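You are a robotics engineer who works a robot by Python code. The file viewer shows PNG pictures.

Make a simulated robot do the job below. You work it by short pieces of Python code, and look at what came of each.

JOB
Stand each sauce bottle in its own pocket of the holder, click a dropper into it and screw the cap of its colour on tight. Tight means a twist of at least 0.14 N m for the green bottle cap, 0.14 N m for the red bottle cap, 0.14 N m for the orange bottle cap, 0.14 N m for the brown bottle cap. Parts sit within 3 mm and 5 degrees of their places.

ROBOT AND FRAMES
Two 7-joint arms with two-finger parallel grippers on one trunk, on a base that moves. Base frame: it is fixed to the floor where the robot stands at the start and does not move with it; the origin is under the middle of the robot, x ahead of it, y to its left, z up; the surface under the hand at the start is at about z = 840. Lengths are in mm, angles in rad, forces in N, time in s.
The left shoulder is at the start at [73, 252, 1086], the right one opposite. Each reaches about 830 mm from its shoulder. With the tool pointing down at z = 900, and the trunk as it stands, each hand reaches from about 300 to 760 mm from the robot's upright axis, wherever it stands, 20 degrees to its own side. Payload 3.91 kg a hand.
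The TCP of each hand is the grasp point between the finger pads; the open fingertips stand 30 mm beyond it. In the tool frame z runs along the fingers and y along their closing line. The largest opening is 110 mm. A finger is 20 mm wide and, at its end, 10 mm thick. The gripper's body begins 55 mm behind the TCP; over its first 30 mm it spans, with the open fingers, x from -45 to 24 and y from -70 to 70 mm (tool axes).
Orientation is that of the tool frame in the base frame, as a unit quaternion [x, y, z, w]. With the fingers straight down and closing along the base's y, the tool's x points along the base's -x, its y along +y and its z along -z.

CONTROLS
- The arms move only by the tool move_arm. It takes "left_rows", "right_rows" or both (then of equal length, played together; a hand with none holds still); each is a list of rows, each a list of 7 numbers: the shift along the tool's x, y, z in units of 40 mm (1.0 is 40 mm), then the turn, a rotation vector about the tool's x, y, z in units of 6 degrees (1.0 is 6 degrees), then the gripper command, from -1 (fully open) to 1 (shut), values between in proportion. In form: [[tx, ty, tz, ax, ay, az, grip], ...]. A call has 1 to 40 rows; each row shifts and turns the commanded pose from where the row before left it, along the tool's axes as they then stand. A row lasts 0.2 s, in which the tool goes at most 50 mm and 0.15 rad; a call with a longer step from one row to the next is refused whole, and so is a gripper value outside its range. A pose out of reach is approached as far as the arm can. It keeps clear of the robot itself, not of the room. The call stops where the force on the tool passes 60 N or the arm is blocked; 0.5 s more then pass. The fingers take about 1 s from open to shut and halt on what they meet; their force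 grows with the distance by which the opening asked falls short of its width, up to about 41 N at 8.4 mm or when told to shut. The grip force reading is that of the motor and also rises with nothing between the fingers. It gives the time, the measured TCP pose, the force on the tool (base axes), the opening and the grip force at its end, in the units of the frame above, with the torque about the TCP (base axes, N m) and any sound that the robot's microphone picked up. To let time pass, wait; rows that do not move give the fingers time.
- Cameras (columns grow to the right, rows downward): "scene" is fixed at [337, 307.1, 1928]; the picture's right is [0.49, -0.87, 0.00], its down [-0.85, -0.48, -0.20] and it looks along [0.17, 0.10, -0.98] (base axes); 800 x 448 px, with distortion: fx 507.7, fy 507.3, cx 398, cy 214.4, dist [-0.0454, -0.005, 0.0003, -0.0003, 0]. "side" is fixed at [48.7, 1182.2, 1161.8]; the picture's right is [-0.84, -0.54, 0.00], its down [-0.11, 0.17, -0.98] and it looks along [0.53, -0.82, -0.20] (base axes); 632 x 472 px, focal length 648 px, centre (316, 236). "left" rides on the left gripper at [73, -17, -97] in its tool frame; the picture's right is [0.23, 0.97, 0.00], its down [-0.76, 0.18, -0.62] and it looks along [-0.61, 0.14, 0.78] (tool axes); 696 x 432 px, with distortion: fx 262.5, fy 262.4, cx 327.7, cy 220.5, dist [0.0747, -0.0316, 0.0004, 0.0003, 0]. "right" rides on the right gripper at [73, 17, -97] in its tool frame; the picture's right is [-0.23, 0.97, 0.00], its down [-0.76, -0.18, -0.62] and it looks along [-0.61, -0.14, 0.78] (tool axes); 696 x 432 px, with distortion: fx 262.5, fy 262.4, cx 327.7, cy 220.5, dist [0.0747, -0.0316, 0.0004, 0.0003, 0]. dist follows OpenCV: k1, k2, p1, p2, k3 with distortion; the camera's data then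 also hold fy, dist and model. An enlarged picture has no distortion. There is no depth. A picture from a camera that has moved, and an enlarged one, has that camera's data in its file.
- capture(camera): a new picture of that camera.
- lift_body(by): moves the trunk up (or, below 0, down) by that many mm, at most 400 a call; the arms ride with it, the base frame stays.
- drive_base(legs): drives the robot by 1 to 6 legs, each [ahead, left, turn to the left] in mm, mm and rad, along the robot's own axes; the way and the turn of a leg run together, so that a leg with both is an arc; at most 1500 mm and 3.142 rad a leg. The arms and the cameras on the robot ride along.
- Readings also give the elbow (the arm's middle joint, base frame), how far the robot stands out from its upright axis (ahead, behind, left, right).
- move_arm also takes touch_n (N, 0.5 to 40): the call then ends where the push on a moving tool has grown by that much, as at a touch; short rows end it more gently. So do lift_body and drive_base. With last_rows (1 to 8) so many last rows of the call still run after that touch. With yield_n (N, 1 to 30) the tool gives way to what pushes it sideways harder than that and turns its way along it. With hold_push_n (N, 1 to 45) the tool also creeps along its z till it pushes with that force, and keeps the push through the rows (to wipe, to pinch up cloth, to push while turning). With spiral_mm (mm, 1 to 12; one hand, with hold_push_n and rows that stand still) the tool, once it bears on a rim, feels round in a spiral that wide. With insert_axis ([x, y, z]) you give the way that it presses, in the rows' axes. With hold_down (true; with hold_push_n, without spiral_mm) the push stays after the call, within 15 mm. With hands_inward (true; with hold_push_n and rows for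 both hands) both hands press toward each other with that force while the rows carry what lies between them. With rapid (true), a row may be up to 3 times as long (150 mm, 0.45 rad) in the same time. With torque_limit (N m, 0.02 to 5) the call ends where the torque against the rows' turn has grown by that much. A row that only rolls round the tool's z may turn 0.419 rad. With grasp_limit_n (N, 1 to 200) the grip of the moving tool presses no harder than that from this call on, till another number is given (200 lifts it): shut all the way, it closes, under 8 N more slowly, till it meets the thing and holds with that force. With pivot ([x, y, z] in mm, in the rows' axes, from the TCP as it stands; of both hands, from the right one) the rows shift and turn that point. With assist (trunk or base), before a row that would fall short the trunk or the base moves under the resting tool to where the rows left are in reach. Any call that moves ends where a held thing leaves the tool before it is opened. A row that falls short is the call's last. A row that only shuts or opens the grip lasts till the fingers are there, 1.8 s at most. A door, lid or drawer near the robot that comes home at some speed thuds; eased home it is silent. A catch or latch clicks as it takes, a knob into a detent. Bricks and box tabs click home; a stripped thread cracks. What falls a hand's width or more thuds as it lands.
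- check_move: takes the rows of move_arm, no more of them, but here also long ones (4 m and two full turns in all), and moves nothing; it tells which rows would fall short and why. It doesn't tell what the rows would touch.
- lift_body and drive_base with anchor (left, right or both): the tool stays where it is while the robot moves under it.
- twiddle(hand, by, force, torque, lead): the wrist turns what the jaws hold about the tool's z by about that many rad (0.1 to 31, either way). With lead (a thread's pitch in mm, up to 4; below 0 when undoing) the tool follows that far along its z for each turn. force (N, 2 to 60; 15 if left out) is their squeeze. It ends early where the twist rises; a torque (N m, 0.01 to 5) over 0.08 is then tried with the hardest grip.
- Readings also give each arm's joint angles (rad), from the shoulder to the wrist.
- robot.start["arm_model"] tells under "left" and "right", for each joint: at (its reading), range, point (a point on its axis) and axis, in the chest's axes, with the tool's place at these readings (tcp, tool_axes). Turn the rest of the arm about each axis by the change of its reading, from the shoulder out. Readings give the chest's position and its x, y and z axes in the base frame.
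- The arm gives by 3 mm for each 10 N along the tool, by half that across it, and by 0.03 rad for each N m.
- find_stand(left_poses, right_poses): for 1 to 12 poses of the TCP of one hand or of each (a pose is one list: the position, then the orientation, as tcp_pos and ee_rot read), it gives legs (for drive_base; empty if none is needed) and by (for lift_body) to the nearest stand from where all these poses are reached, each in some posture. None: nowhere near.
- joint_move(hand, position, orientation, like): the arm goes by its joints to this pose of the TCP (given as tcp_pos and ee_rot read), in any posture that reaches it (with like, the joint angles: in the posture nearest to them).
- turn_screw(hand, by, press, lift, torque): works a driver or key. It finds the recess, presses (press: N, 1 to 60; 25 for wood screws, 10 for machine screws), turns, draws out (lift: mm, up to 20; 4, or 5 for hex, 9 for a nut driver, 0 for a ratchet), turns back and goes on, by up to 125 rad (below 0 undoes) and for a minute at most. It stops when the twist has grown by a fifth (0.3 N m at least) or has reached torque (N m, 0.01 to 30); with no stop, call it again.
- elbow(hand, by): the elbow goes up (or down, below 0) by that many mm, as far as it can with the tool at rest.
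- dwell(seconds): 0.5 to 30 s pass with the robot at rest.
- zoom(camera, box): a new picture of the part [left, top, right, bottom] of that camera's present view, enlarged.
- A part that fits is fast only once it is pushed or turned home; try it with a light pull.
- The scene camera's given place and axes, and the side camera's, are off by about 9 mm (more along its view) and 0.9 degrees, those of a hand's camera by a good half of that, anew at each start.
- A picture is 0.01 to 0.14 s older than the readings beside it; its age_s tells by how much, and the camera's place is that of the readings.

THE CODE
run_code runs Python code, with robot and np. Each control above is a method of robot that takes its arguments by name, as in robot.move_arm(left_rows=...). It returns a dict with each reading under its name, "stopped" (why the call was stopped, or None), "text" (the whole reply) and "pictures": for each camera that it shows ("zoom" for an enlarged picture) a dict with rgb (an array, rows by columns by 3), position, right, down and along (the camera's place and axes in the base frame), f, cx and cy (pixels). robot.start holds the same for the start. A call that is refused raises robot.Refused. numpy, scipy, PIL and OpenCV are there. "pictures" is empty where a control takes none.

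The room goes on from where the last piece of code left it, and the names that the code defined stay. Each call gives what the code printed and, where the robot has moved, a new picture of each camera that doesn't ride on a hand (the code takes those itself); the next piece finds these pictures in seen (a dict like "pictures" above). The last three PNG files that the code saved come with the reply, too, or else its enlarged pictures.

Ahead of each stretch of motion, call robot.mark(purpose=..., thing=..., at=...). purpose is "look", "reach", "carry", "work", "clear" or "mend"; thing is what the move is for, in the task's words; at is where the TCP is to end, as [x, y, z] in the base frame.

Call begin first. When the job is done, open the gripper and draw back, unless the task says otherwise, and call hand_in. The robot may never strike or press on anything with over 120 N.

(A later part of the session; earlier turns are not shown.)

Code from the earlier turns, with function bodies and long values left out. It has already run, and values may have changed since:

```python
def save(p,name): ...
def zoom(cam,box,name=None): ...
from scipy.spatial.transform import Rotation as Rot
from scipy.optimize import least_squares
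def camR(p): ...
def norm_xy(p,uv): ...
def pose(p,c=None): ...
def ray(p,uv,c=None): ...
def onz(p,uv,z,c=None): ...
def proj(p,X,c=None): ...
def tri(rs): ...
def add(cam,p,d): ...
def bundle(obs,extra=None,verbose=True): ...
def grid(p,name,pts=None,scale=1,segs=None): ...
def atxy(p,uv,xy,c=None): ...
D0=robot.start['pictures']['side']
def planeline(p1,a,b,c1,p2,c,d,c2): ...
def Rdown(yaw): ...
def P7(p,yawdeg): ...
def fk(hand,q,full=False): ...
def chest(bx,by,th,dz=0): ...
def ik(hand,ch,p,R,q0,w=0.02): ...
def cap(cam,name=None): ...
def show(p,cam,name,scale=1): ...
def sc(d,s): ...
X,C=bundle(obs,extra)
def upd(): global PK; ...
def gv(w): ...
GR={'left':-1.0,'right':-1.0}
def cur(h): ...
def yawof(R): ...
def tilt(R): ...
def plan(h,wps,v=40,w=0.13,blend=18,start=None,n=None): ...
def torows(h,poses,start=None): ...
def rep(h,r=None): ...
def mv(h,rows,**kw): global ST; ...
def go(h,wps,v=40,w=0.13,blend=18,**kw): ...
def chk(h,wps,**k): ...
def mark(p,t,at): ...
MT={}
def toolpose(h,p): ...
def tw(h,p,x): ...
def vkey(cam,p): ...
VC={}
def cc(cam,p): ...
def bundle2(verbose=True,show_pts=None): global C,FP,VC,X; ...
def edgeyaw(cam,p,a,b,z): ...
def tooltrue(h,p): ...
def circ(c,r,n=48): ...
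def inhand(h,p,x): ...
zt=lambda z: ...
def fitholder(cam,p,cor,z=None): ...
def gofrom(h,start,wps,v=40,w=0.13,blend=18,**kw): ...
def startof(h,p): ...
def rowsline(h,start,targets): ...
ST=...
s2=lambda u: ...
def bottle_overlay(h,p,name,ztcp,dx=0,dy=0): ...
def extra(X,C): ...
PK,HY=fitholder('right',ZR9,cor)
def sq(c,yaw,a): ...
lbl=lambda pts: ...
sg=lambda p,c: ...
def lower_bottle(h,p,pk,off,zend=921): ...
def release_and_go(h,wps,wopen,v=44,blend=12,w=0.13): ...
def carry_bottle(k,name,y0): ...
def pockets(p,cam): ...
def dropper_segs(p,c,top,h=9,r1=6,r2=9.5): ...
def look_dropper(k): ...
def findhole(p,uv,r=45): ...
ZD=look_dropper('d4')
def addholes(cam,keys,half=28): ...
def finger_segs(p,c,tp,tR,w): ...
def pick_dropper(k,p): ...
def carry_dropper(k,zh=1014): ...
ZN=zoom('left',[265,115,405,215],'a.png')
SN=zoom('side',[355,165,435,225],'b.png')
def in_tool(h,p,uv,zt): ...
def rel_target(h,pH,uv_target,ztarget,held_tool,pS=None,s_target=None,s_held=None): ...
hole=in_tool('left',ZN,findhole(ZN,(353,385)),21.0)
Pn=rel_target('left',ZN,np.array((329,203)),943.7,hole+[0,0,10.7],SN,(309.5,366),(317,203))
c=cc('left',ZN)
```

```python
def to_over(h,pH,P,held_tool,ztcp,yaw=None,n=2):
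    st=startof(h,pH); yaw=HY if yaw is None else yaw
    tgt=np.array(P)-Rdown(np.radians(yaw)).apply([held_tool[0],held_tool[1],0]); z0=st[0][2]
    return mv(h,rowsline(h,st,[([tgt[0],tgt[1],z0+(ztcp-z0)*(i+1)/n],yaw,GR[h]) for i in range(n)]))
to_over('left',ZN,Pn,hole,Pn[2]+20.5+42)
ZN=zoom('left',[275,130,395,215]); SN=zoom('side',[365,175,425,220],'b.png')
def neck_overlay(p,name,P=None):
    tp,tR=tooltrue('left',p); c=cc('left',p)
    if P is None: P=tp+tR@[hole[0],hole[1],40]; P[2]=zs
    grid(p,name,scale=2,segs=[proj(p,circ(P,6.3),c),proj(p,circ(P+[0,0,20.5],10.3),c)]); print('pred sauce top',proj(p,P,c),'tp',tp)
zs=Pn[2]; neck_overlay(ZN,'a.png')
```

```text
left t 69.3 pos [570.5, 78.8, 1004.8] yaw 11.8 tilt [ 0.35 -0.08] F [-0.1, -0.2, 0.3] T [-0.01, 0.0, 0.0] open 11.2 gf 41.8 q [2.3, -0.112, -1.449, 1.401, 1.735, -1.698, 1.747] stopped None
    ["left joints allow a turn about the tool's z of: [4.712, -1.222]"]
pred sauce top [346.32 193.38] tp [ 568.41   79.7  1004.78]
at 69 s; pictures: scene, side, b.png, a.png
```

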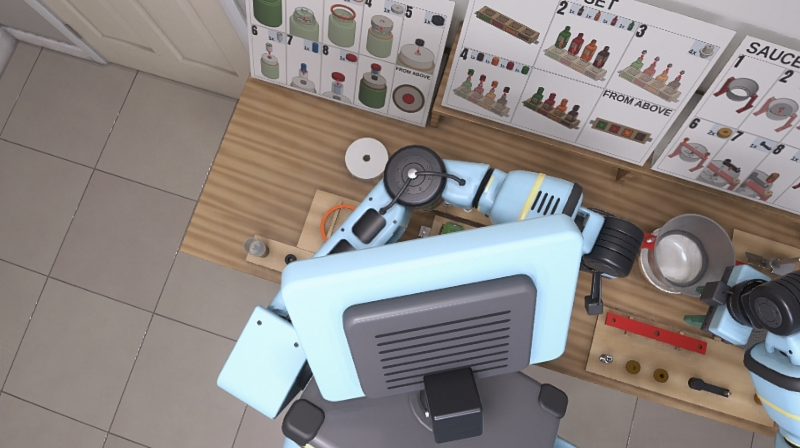

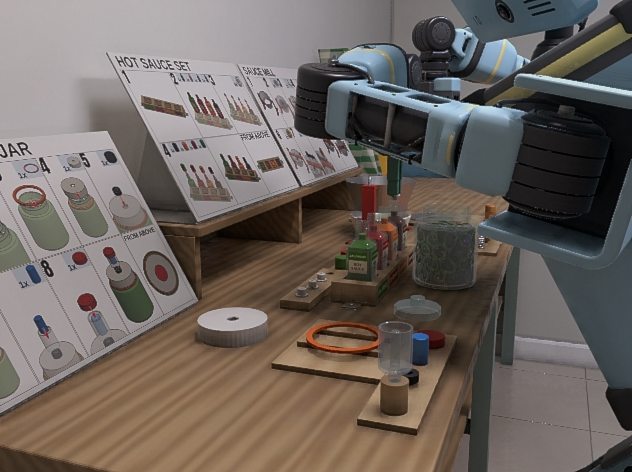

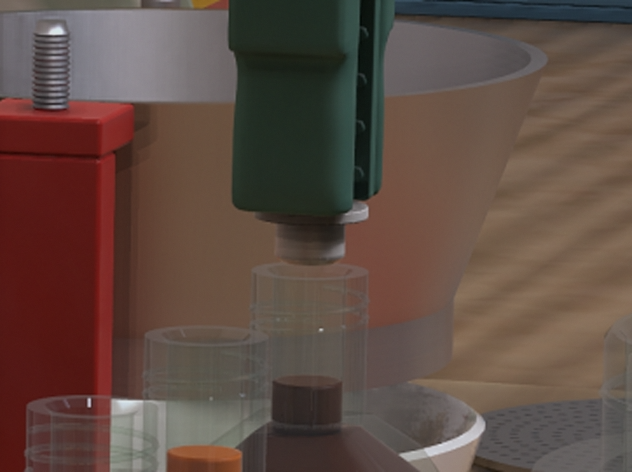

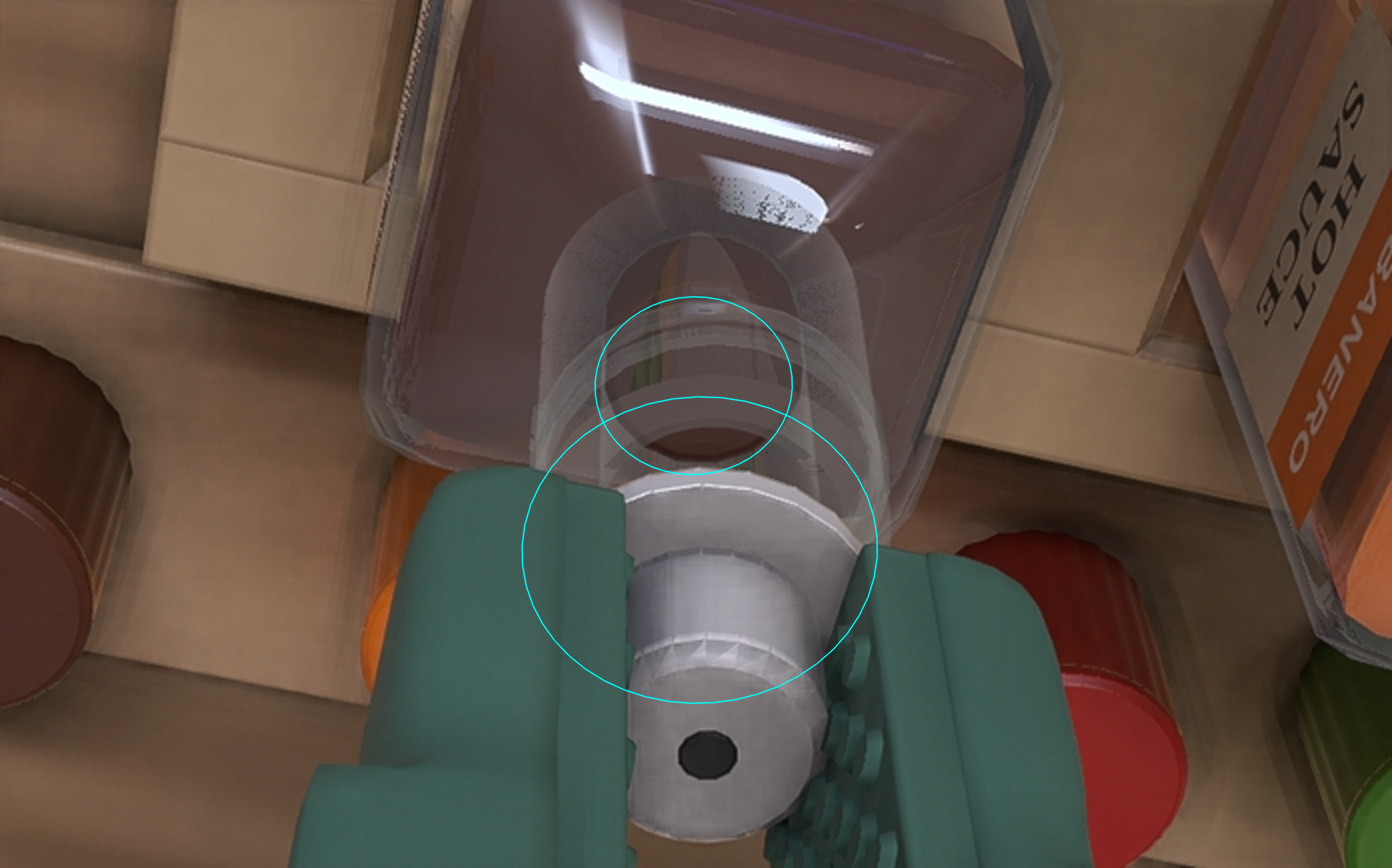

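```python
mark('work','dropper',[570,79,996])
mv('left',[[0.4/40,0.5/40,1.5/40,0,0,0,1.0]]+[[0,0,2/40,0,0,0,1.0]]*6,touch_n=6)
SN=zoom('side',[365,175,425,220],'b.png')
```

```text
left t 71.2 pos [569.3, 80.4, 996.4] yaw 11.8 tilt [ 0.35 -0.08] F [0.0, -0.7, 0.1] T [-0.03, -0.03, 0.03] open 11.2 gf 40.4 q [2.285, -0.106, -1.457, 1.419, 1.723, -1.689, 1.756] stopped stopped in row 7 (left hand): the force on the tool changed by as much as was asked; the commanded pose now lies on the row's line, as far along as the tool got
    ["left joints allow a turn about the tool's z of: [4.712, -1.222]", 'heard: snap', "stopped in row 7 (left hand): the force on the tool changed by as much as was asked; the commanded pose now lies on the row's line, as far along as the tool got"]
at 71 s; pictures: scene, side, b.png
```

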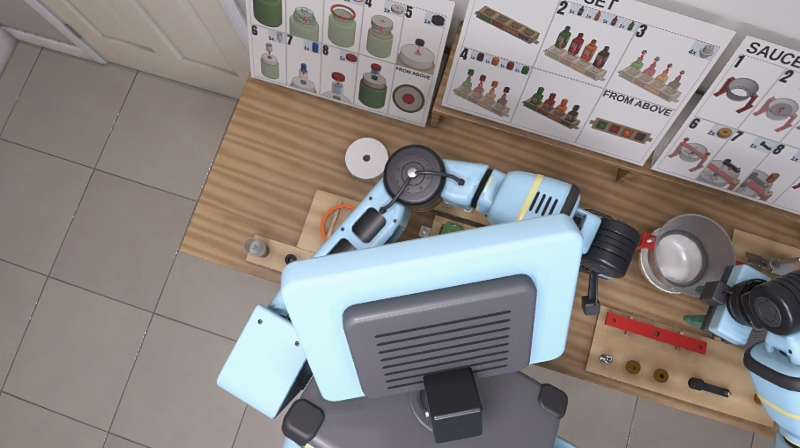

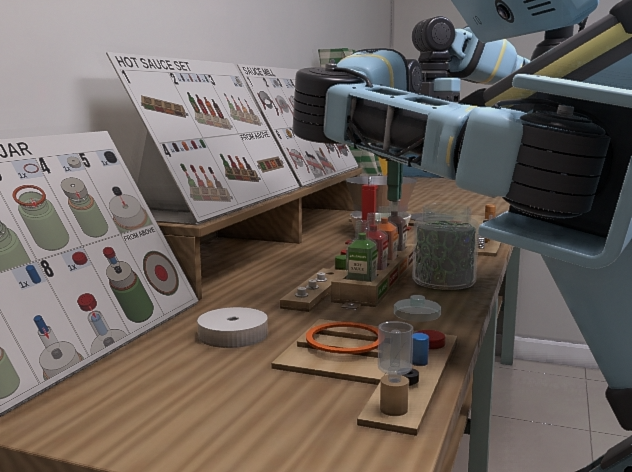

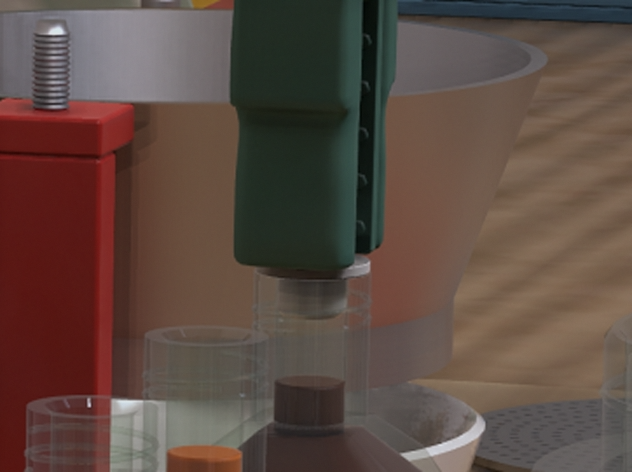

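```python
Z=lambda mm,g=1.0:[0,0,mm/40,0,0,0,g]
mv('left',[Z(2),Z(2.5),Z(0),Z(0)])
mv('left',[Z(-3.5),Z(-3.5),Z(0),Z(0),Z(0)])
SN=zoom('side',[365,175,425,220],'b.png')
```

```text
left t 72.0 pos [569.4, 80.2, 996.3] yaw 11.8 tilt [ 0.47 -0.07] F [1.3, 0.4, 8.8] T [0.01, 0.0, 0.01] open 11.2 gf 40.4 q [2.283, -0.106, -1.456, 1.419, 1.719, -1.688, 1.756] stopped None
    ["left joints allow a turn about the tool's z of: [4.712, -1.222]"]
left t 73.1 pos [569.3, 78.9, 999.7] yaw 11.8 tilt [ 0.35 -0.08] F [0.0, 0.5, -1.7] T [-0.03, 0.02, -0.04] open 11.2 gf 41.2 q [2.286, -0.108, -1.452, 1.415, 1.723, -1.695, 1.754] stopped None
    ["left joints allow a turn about the tool's z of: [4.712, -1.222]"]
at 73 s; pictures: scene, side, b.png
```

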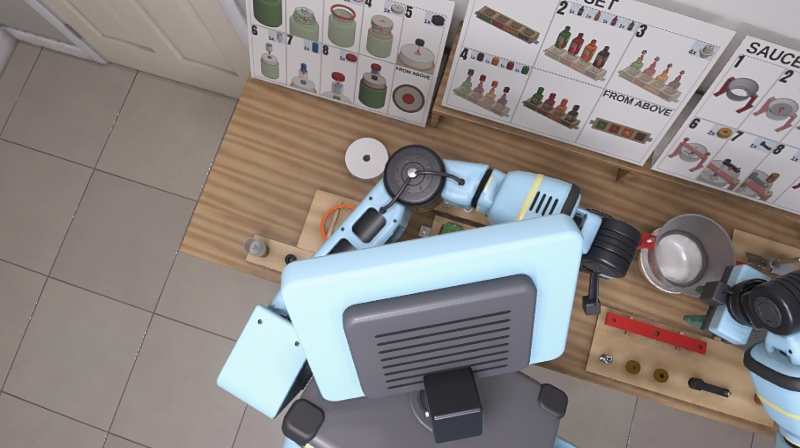

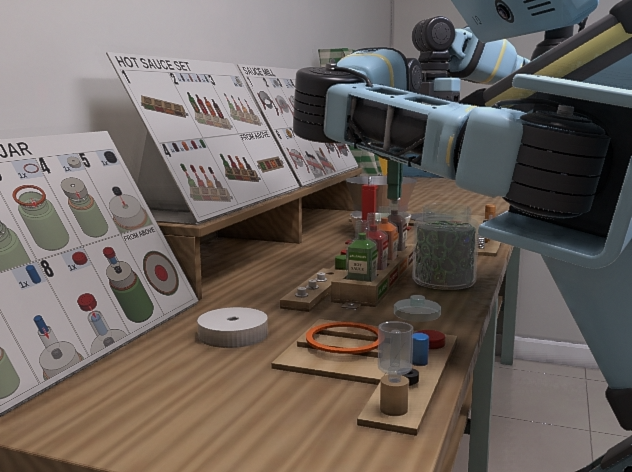

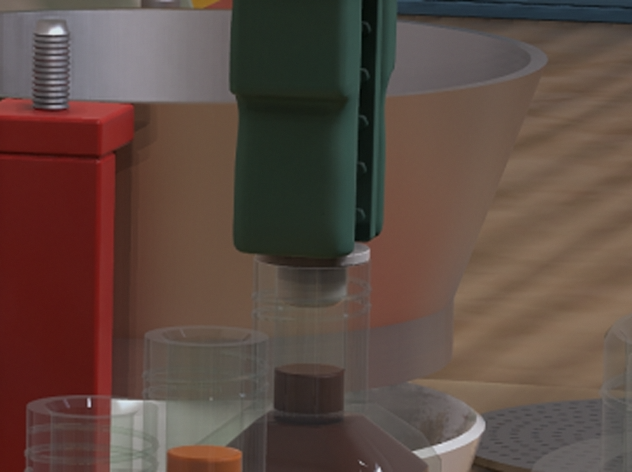

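```python
def release_dropper(down=2.8):
    p0=cur('left')[0]; mark('clear','dropper',[p0[0],p0[1],997]); mv('left',[Z(down),Z(0,gv(25))])
def to_dropper(k):
    p0=cur('left')[0]; d=X[k]; u=(d-p0)[:2]; u/=np.linalg.norm(u)
    W=[([p0[0],p0[1],1026],HY,gv(25)),([d[0]-u[0]*6,d[1]-u[1]*6,1018],HY,gv(25)),([d[0],d[1],950],HY,gv(25)),([d[0],d[1],906],HY,gv(25))]
    mark('reach','dropper',[d[0],d[1],888]); go('left',W,v=36,blend=8)
    keys=[q for q in LEFT]; addholes('left',keys)
    p=zoom('left',[265,125,405,215]); return p
LEFT=['d1','d2','d3']
release_dropper(); ZD=to_dropper('d3'); bundle2(verbose=False); print(startof('left',ZD)[0],X['d3'],VC[vkey('left',ZD)])
grid(ZD,'a.png',pts=proj(ZD,X['d3'],cc('left',ZD))); SN=zoom('side',[345,175,425,235],'b.png')
```

```text
left t 73.8 pos [569.1, 79.8, 998.0] yaw 11.8 tilt [ 0.35 -0.08] F [-0.3, 0.6, -0.4] T [0.0, -0.01, -0.02] open 25.4 gf 0.0 q [2.285, -0.108, -1.452, 1.417, 1.721, -1.693, 1.756] stopped None
    ["left joints allow a turn about the tool's z of: [4.712, -1.222]"]
left t 76.9 pos [605.0, 286.9, 904.0] yaw 11.3 tilt [-0.35  0.08] F [-0.2, 0.6, 0.5] T [-0.01, -0.04, 0.0] open 25.4 gf 0.0 q [2.07, 0.499, -1.504, 1.876, 1.559, -1.628, 1.58] stopped None
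    ["left joints allow a turn about the tool's z of: [4.538, -1.396]"]
d1 [353.73 217.32] [353.66 221.84]
d2 [352.88 216.98] [352.21 221.62]
d3 [348.33 216.13] [345.79 220.35]
[602.8  286.29 904.59] [603.12 286.54 866.8 ] [ 0.13 -0.31  0.12  0.    0.   -0.  ]
at 77 s; pictures: scene, side, a.png, b.png
```

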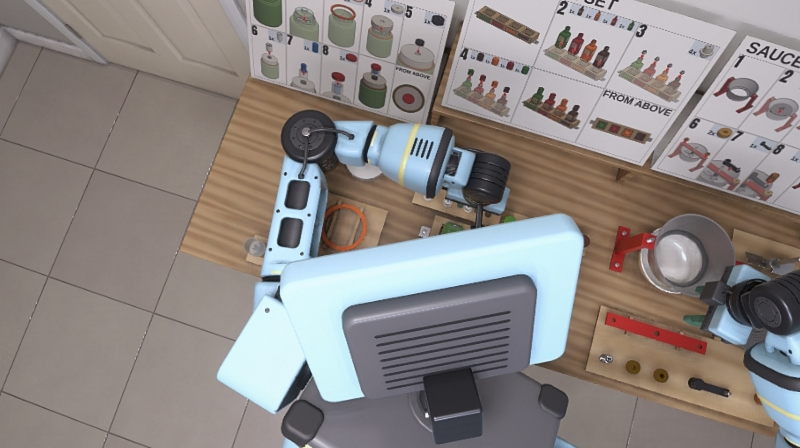

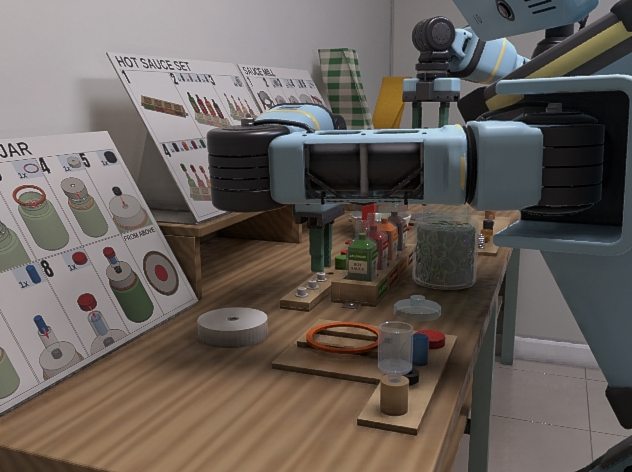

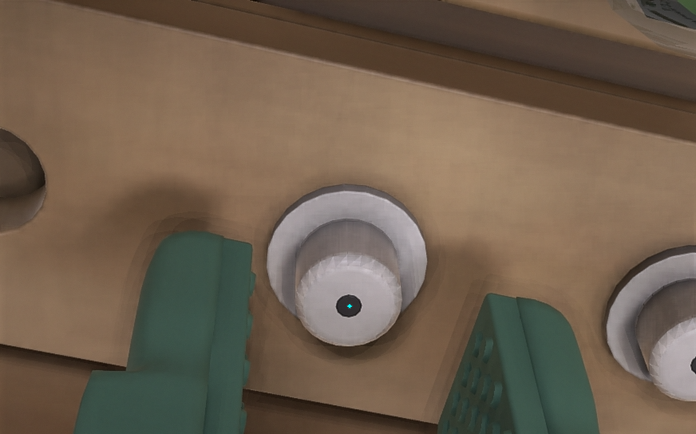

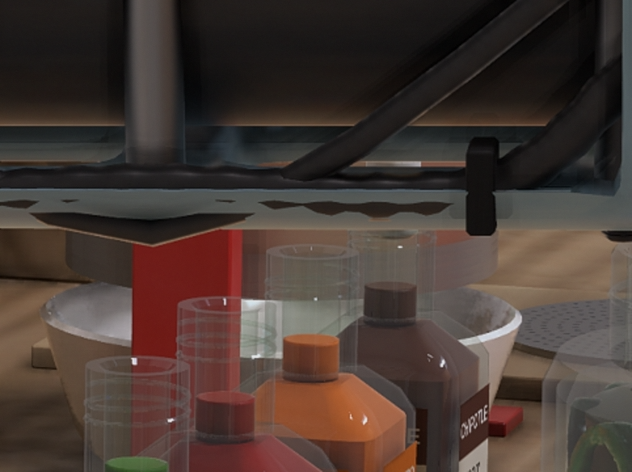

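```python
ZD2,uvh=pick_dropper('d3',ZD); LEFT.remove('d3')
hole=in_tool('left',ZD2,uvh,21.0); print(hole)
def look_neck(k):
    global ZN,SN
    ZN=zoom('left',[275,120,395,210]); u=proj(D0,np.array([*PK[k][:2],968]),C['side']); SN=zoom('side',[float(u[0]-34),float(u[1]-25.5),float(u[0]+34),float(u[1]+25.5)])
    P=np.array([*PK[k][:2],943.6]); c=cc('left',ZN); tp,tR=tooltrue('left',ZN)
    grid(ZN,'b.png',scale=2,pts=proj(ZN,P,c)); grid(SN,'c.png',scale=2,pts=proj(SN,np.array([P,tp+tR@(hole+[0,0,10.7])]),C['side']))
    print('pred(2x)',proj(ZN,P,c)*2+.5,proj(SN,np.array([P,tp+tR@(hole+[0,0,10.7])]),C['side'])*2+.5,'tp',tp)
if 10<ST['left_opening']<13 and np.abs(hole[:2]).max()<2.5:
    carry_dropper('o',1011); look_neck('o')
```

```text
left t 78.4 pos [605.2, 286.1, 888.8] yaw 11.8 tilt [0.32 0.26] F [-0.4, -0.4, 0.1] T [0.03, 0.01, -0.03] open 11.4 gf 40.7 q [2.046, 0.499, -1.522, 1.88, 1.518, -1.609, 1.59] stopped None
    ["left joints allow a turn about the tool's z of: [4.538, -1.396]"]
hole [355.08 307.18] pred [352.65 312.37] tp [603.31 287.32 888.51]
[ 0.76  0.03 21.  ]
left t 81.2 pos [554.0, 151.8, 1010.4] yaw 11.6 tilt [-0.11 -0.01] F [0.3, 0.3, -0.1] T [0.01, 0.01, -0.01] open 11.4 gf 40.4 q [2.327, 0.113, -1.463, 1.689, 1.808, -1.676, 1.81] stopped None
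    ["left joints allow a turn about the tool's z of: [4.712, -1.222]"]
pred(2x) [647.05 456.4 ] [[627.   721.49]
 [666.8  358.53]] tp [ 551.36  152.27 1011.3 ]
at 81 s; pictures: scene, side, a.png, b.png, c.png
```

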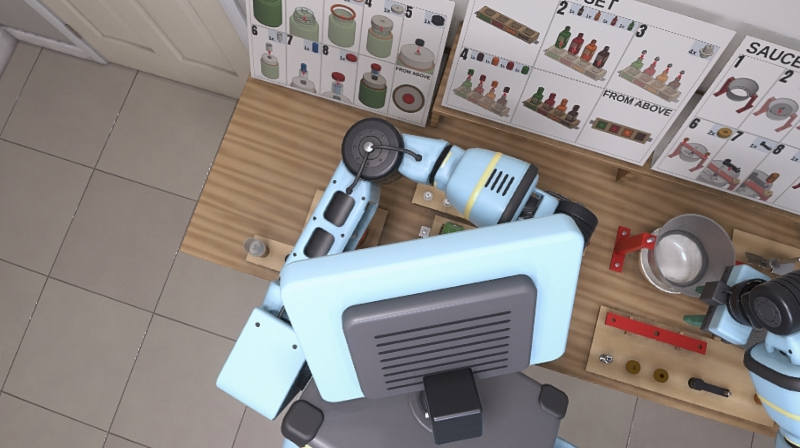

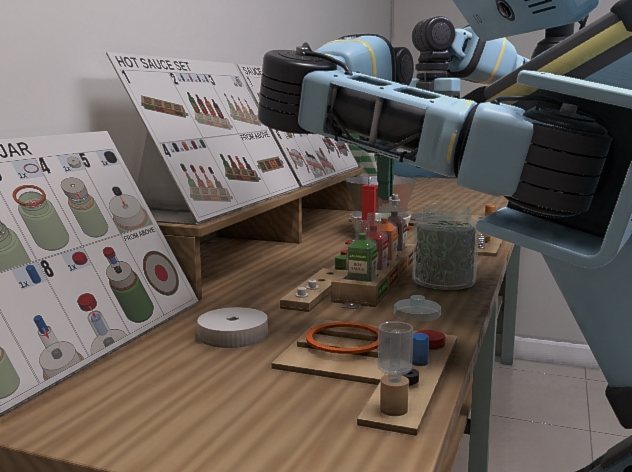

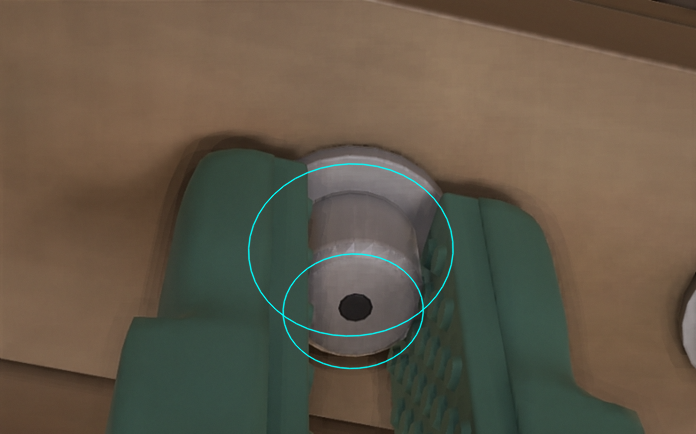

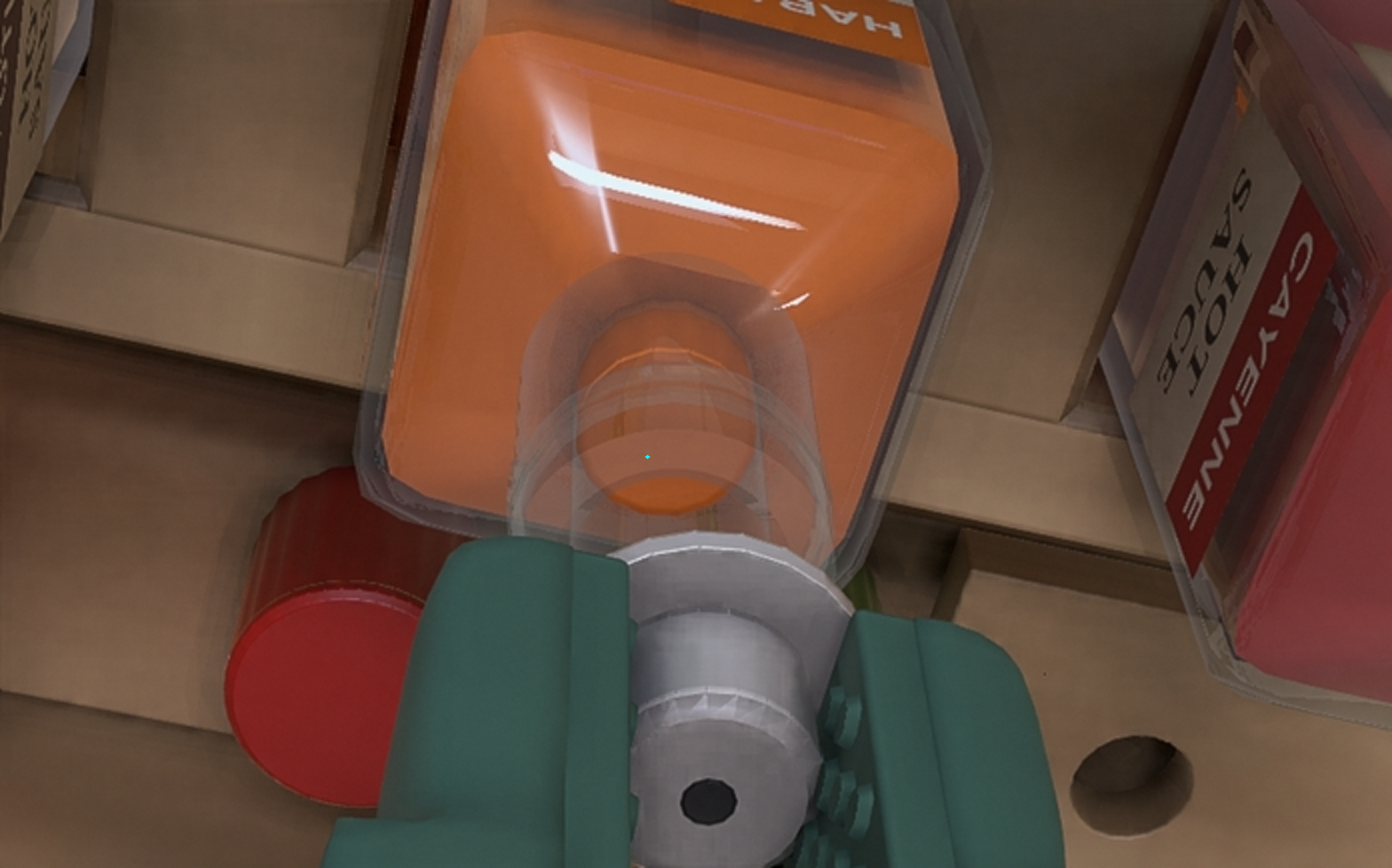

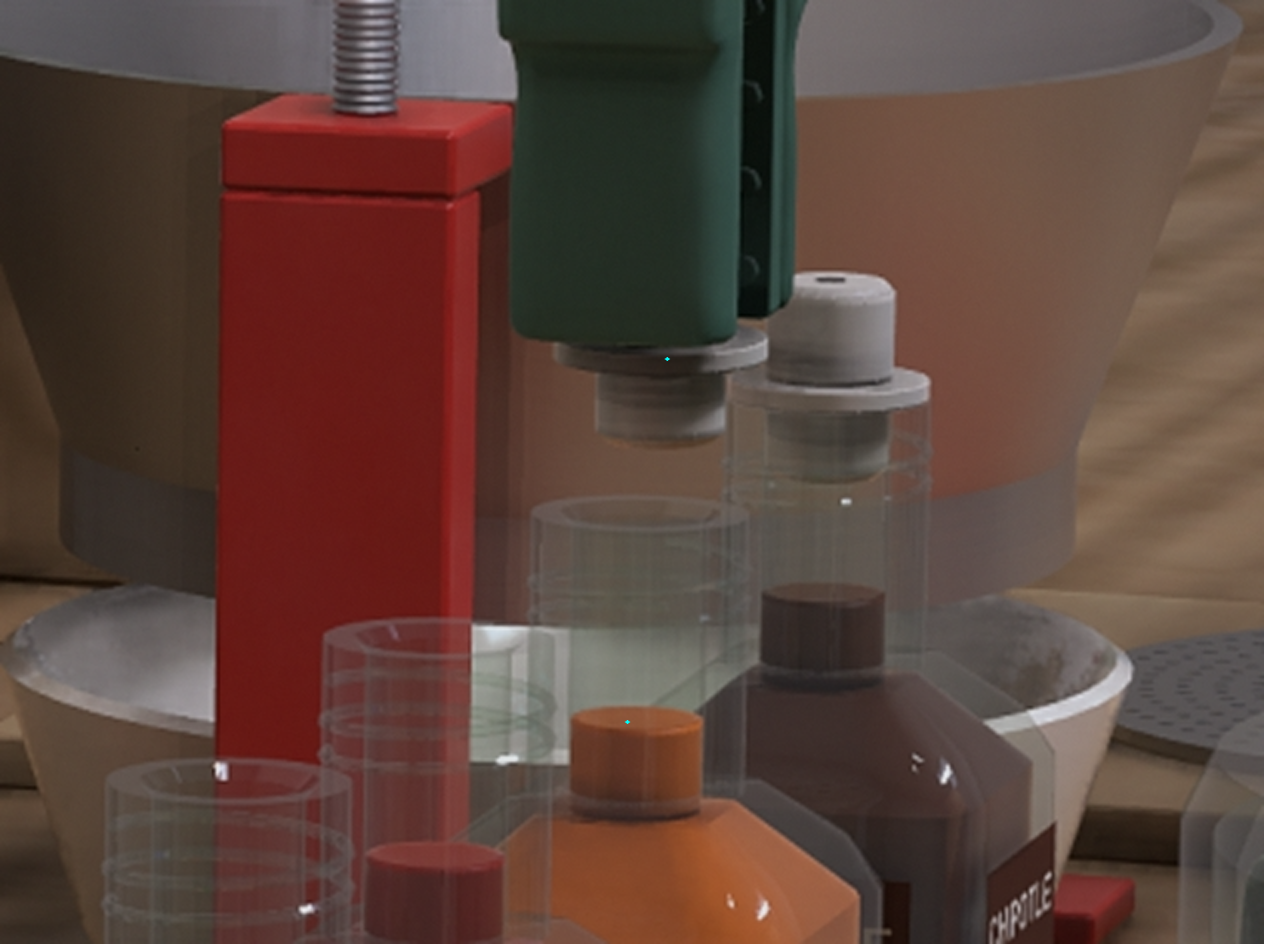

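```python
def insert_dropper(uvH,sT,sH,bias=0.3):
    global Pn
    Pn=rel_target('left',ZN,s2(uvH),943.6,hole+[0,0,10.7],SN,s2(sT),s2(sH))
    st=startof('left',ZN); tgt=Pn-Rdown(np.radians(HY)).apply([hole[0]-bias,hole[1],0]); zr=Pn[2]+20.5
    zs=[st[0][2]-2,zr+42.5,zr+41]+list(zr+np.arange(39,24,-2.0))
    mark('work','dropper',[tgt[0],tgt[1],996.5])
    r=mv('left',rowsline('left',st,[([tgt[0],tgt[1],z],HY,1.0) for z in zs]),touch_n=12)
    return r
def pull_check(k):
    u=proj(D0,np.array([*PK[k][:2],962]),C['side']); box=[float(u[0]-34),float(u[1]-25.5),float(u[0]+34),float(u[1]+25.5)]
    zoom('side',box,'a.png')
    mv('left',[Z(-3),Z(0),Z(0),Z(0)]); zoom('side',box,'b.png')
r=insert_dropper((666,431),(637,719),(661,351))
if 'snap' in r['text'] or 'click' in r['text']: pull_check('o')
```

```text
hand only [552.17 151.25 943.6 ] both [552.43 151.37 943.29] res [-0.01  0.47 -0.39  0.41  0.19] held [550.4  152.21 979.61] offset [ 2.03 -0.84]
left t 83.9 pos [556.4, 150.2, 998.4] yaw 11.6 tilt [ 0.6  -0.28] F [-0.7, -0.2, 0.8] T [0.03, 0.0, -0.03] open 11.4 gf 41.3 q [2.302, 0.117, -1.478, 1.705, 1.77, -1.655, 1.817] stopped stopped in row 11 (left hand): the force on the tool changed by as much as was asked; the commanded pose now lies on the row's line, as far along as the tool got
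    ["left joints allow a turn about the tool's z of: [4.712, -1.222]", 'heard: snap', "stopped in row 11 (left hand): the force on the tool changed by as much as was asked; the commanded pose now lies on the row's line, as far along as the tool got"]
left t 84.8 pos [555.8, 151.4, 998.8] yaw 11.6 tilt [ 0.6  -0.28] F [0.0, 0.6, -2.7] T [0.01, -0.02, 0.03] open 11.4 gf 41.0 q [2.304, 0.117, -1.477, 1.705, 1.773, -1.656, 1.815] stopped None
    ["left joints allow a turn about the tool's z of: [4.712, -1.222]"]
at 85 s; pictures: scene, side, a.png, b.png
```

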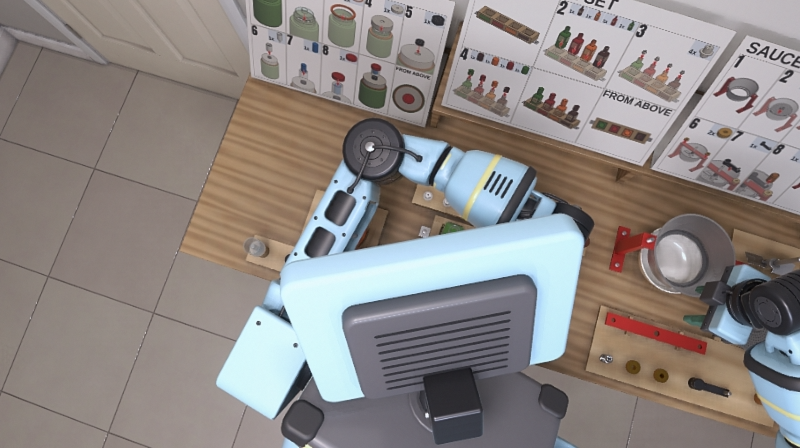

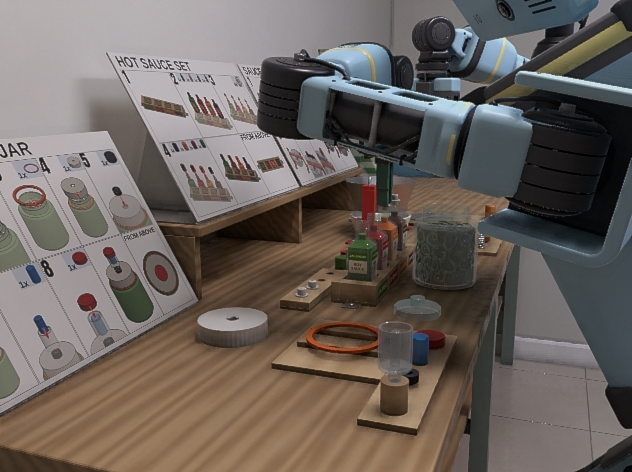

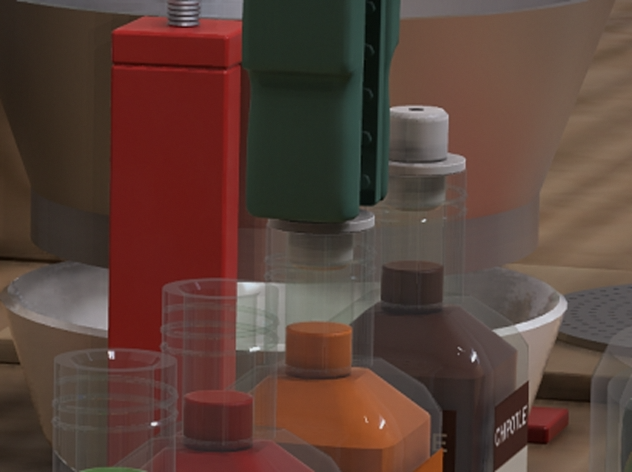

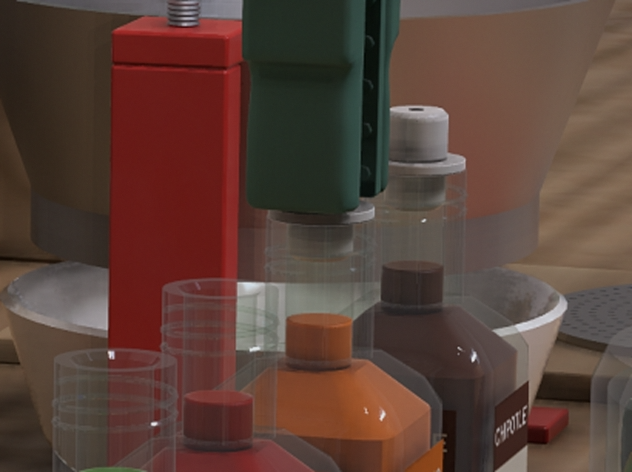

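```python
release_dropper(3.0); ZD=to_dropper('d2'); bundle2(verbose=False); print(startof('left',ZD)[0],X['d2'],VC[vkey('left',ZD)])
e=findhole(ZD,proj(ZD,X['d2'],cc('left',ZD)))-proj(ZD,X['d2'],cc('left',ZD)); print(e)
if np.abs(e).max()<6:
    ZD2,uvh=pick_dropper('d2',ZD); LEFT.remove('d2')
    hole=in_tool('left',ZD2,uvh,21.0); print(hole)
    if 10<ST['left_opening']<13 and np.abs(hole[:2]).max()<2.5:
        carry_dropper('r',1011); look_neck('r')
```

```text
left t 85.5 pos [555.0, 151.4, 997.5] yaw 11.6 tilt [ 0.6  -0.28] F [0.2, 1.0, -0.7] T [0.0, 0.01, -0.01] open 25.4 gf 0.1 q [2.3, 0.117, -1.478, 1.705, 1.77, -1.655, 1.817] stopped None
    ["left joints allow a turn about the tool's z of: [4.712, -1.222]"]
left t 88.5 pos [591.7, 333.7, 905.3] yaw 11.7 tilt [-0.24  0.09] F [-0.1, -0.6, 0.2] T [-0.01, -0.02, 0.0] open 25.4 gf 0.1 q [2.129, 0.648, -1.55, 1.991, 1.599, -1.593, 1.555] stopped None
    ["left joints allow a turn about the tool's z of: [4.538, -1.396]"]
d1 [352.39 216.96] [346.7  210.66]
d2 [348.36 216.07] [342.8  208.77]
[590.26 332.28 905.24] [592.39 330.42 866.59] [ 0.43  0.51 -0.02 -0.    0.    0.  ]
[-0.11 -0.58]
left t 90.0 pos [594.9, 329.8, 887.8] yaw 11.7 tilt [-0.24  0.09] F [0.6, 0.5, 0.2] T [0.01, -0.01, 0.03] open 11.4 gf 40.5 q [2.098, 0.637, -1.566, 1.977, 1.562, -1.571, 1.552] stopped None
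    ["left joints allow a turn about the tool's z of: [4.538, -1.396]"]
hole [353.71 307.72] pred [352.62 312.32] tp [593.56 329.6  888.15]
[ 0.66 -0.07 21.  ]
left t 92.8 pos [540.2, 220.7, 1011.0] yaw 11.7 tilt [-0.24  0.09] F [0.7, 0.2, 0.3] T [0.02, 0.01, 0.02] open 11.4 gf 40.8 q [2.325, 0.319, -1.431, 1.909, 1.834, -1.695, 1.831] stopped None
    ["left joints allow a turn about the tool's z of: [4.887, -1.222]"]
pred(2x) [698.37 463.93] [[627.4  735.38]
 [664.43 363.53]] tp [ 538.51  219.92 1009.62]
at 93 s; pictures: scene, side, a.png, b.png, c.png
```

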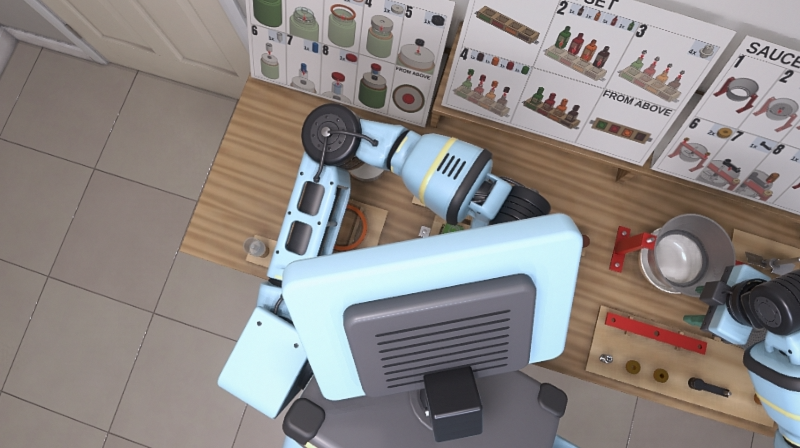

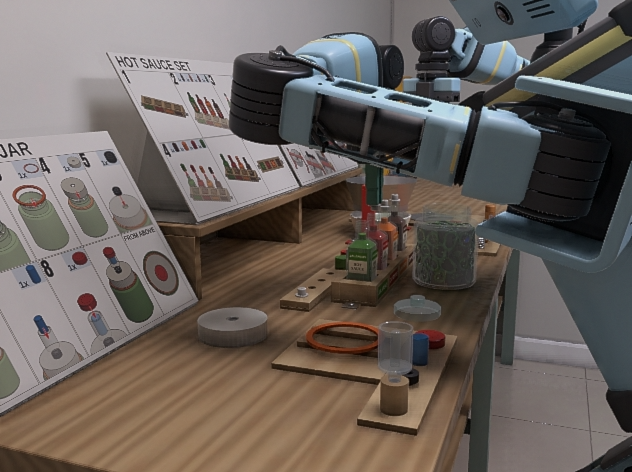

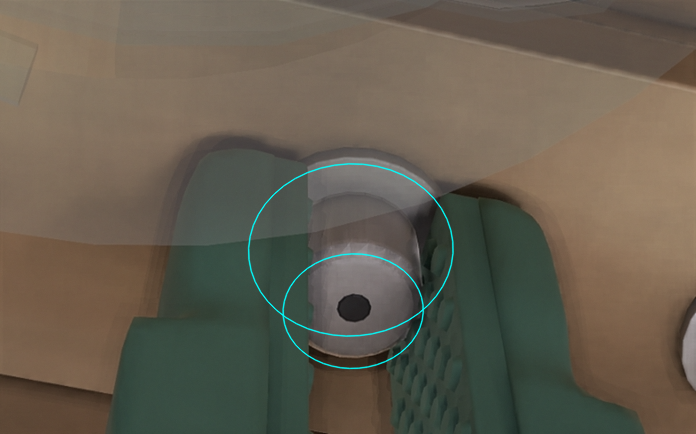

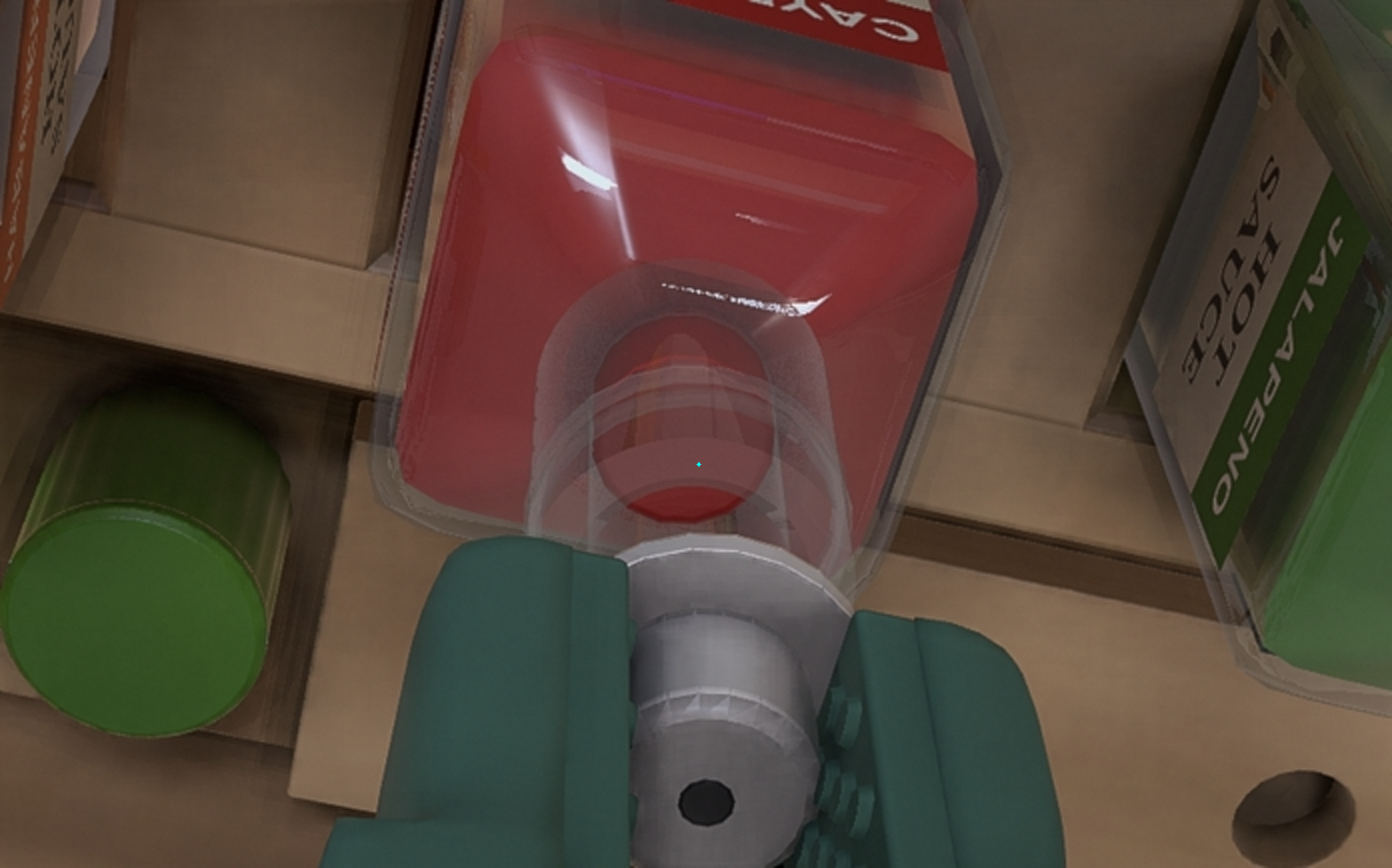

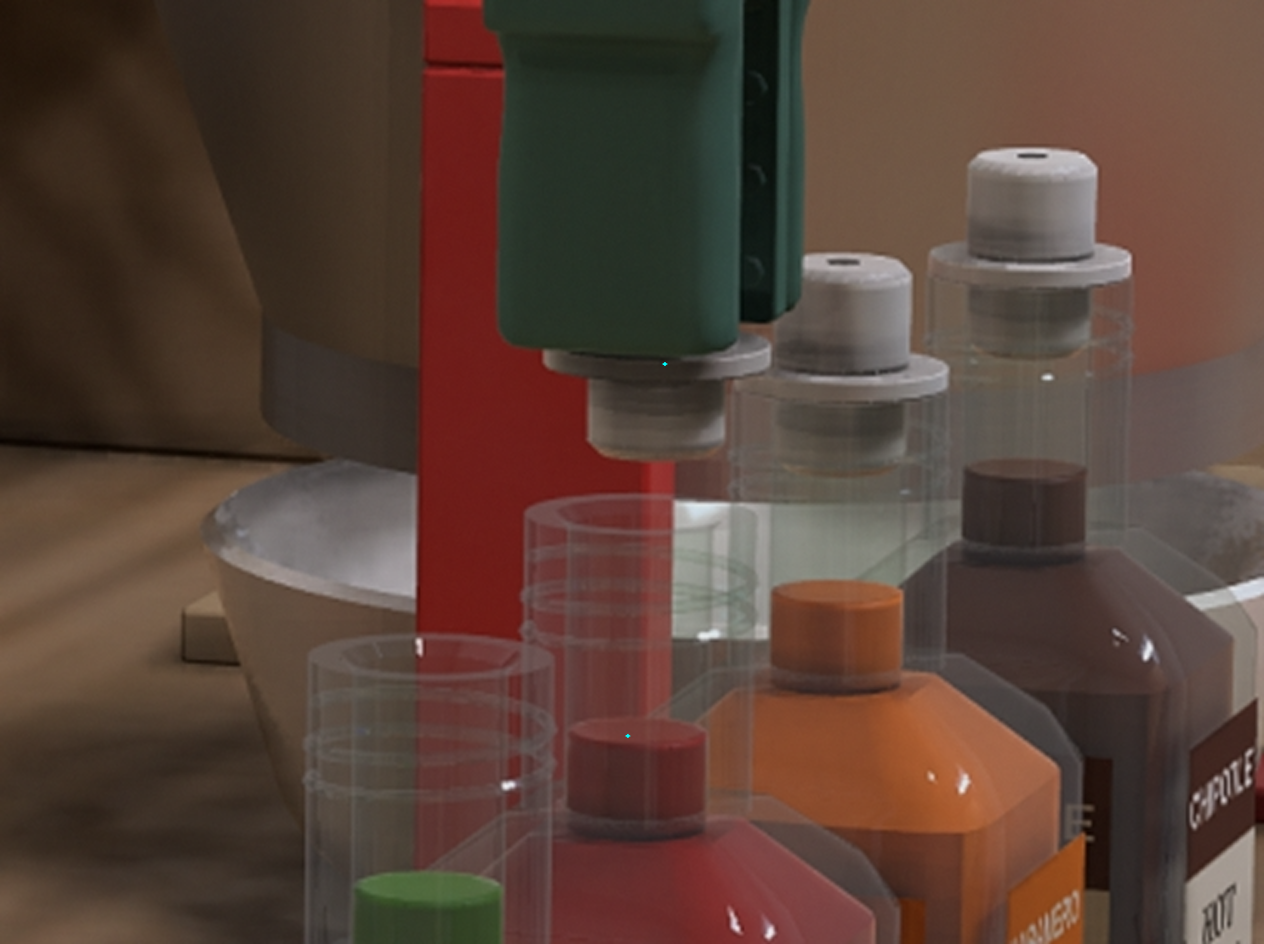

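```python
r=insert_dropper((683,440),(638,731),(657,356),bias=-0.1)
if 'snap' in r['text'] or 'click' in r['text']: pull_check('r')
```

```text
hand only [538.72 219.61 943.6 ] both [538.9  219.71 943.23] res [ 0.03  0.07 -0.46  0.06 -0.21] held [537.68 219.66 977.93] offset [1.22 0.06]
left t 95.7 pos [541.4, 221.6, 996.4] yaw 11.8 tilt [0.32 0.26] F [0.1, 0.2, 0.7] T [0.04, 0.06, -0.02] open 11.4 gf 40.7 q [2.304, 0.321, -1.449, 1.925, 1.801, -1.681, 1.838] stopped stopped in row 11 (left hand): the force on the tool changed by as much as was asked; the commanded pose now lies on the row's line, as far along as the tool got
    ["left joints allow a turn about the tool's z of: [4.887, -1.222]", 'heard: snap', "stopped in row 11 (left hand): the force on the tool changed by as much as was asked; the commanded pose now lies on the row's line, as far along as the tool got"]
left t 96.5 pos [540.7, 219.9, 999.2] yaw 11.8 tilt [0.32 0.26] F [0.1, 0.6, -3.1] T [0.02, 0.0, 0.02] open 11.4 gf 41.3 q [2.307, 0.321, -1.445, 1.925, 1.805, -1.682, 1.841] stopped None
    ["left joints allow a turn about the tool's z of: [4.887, -1.222]"]
at 97 s; pictures: scene, side, a.png, b.png
```

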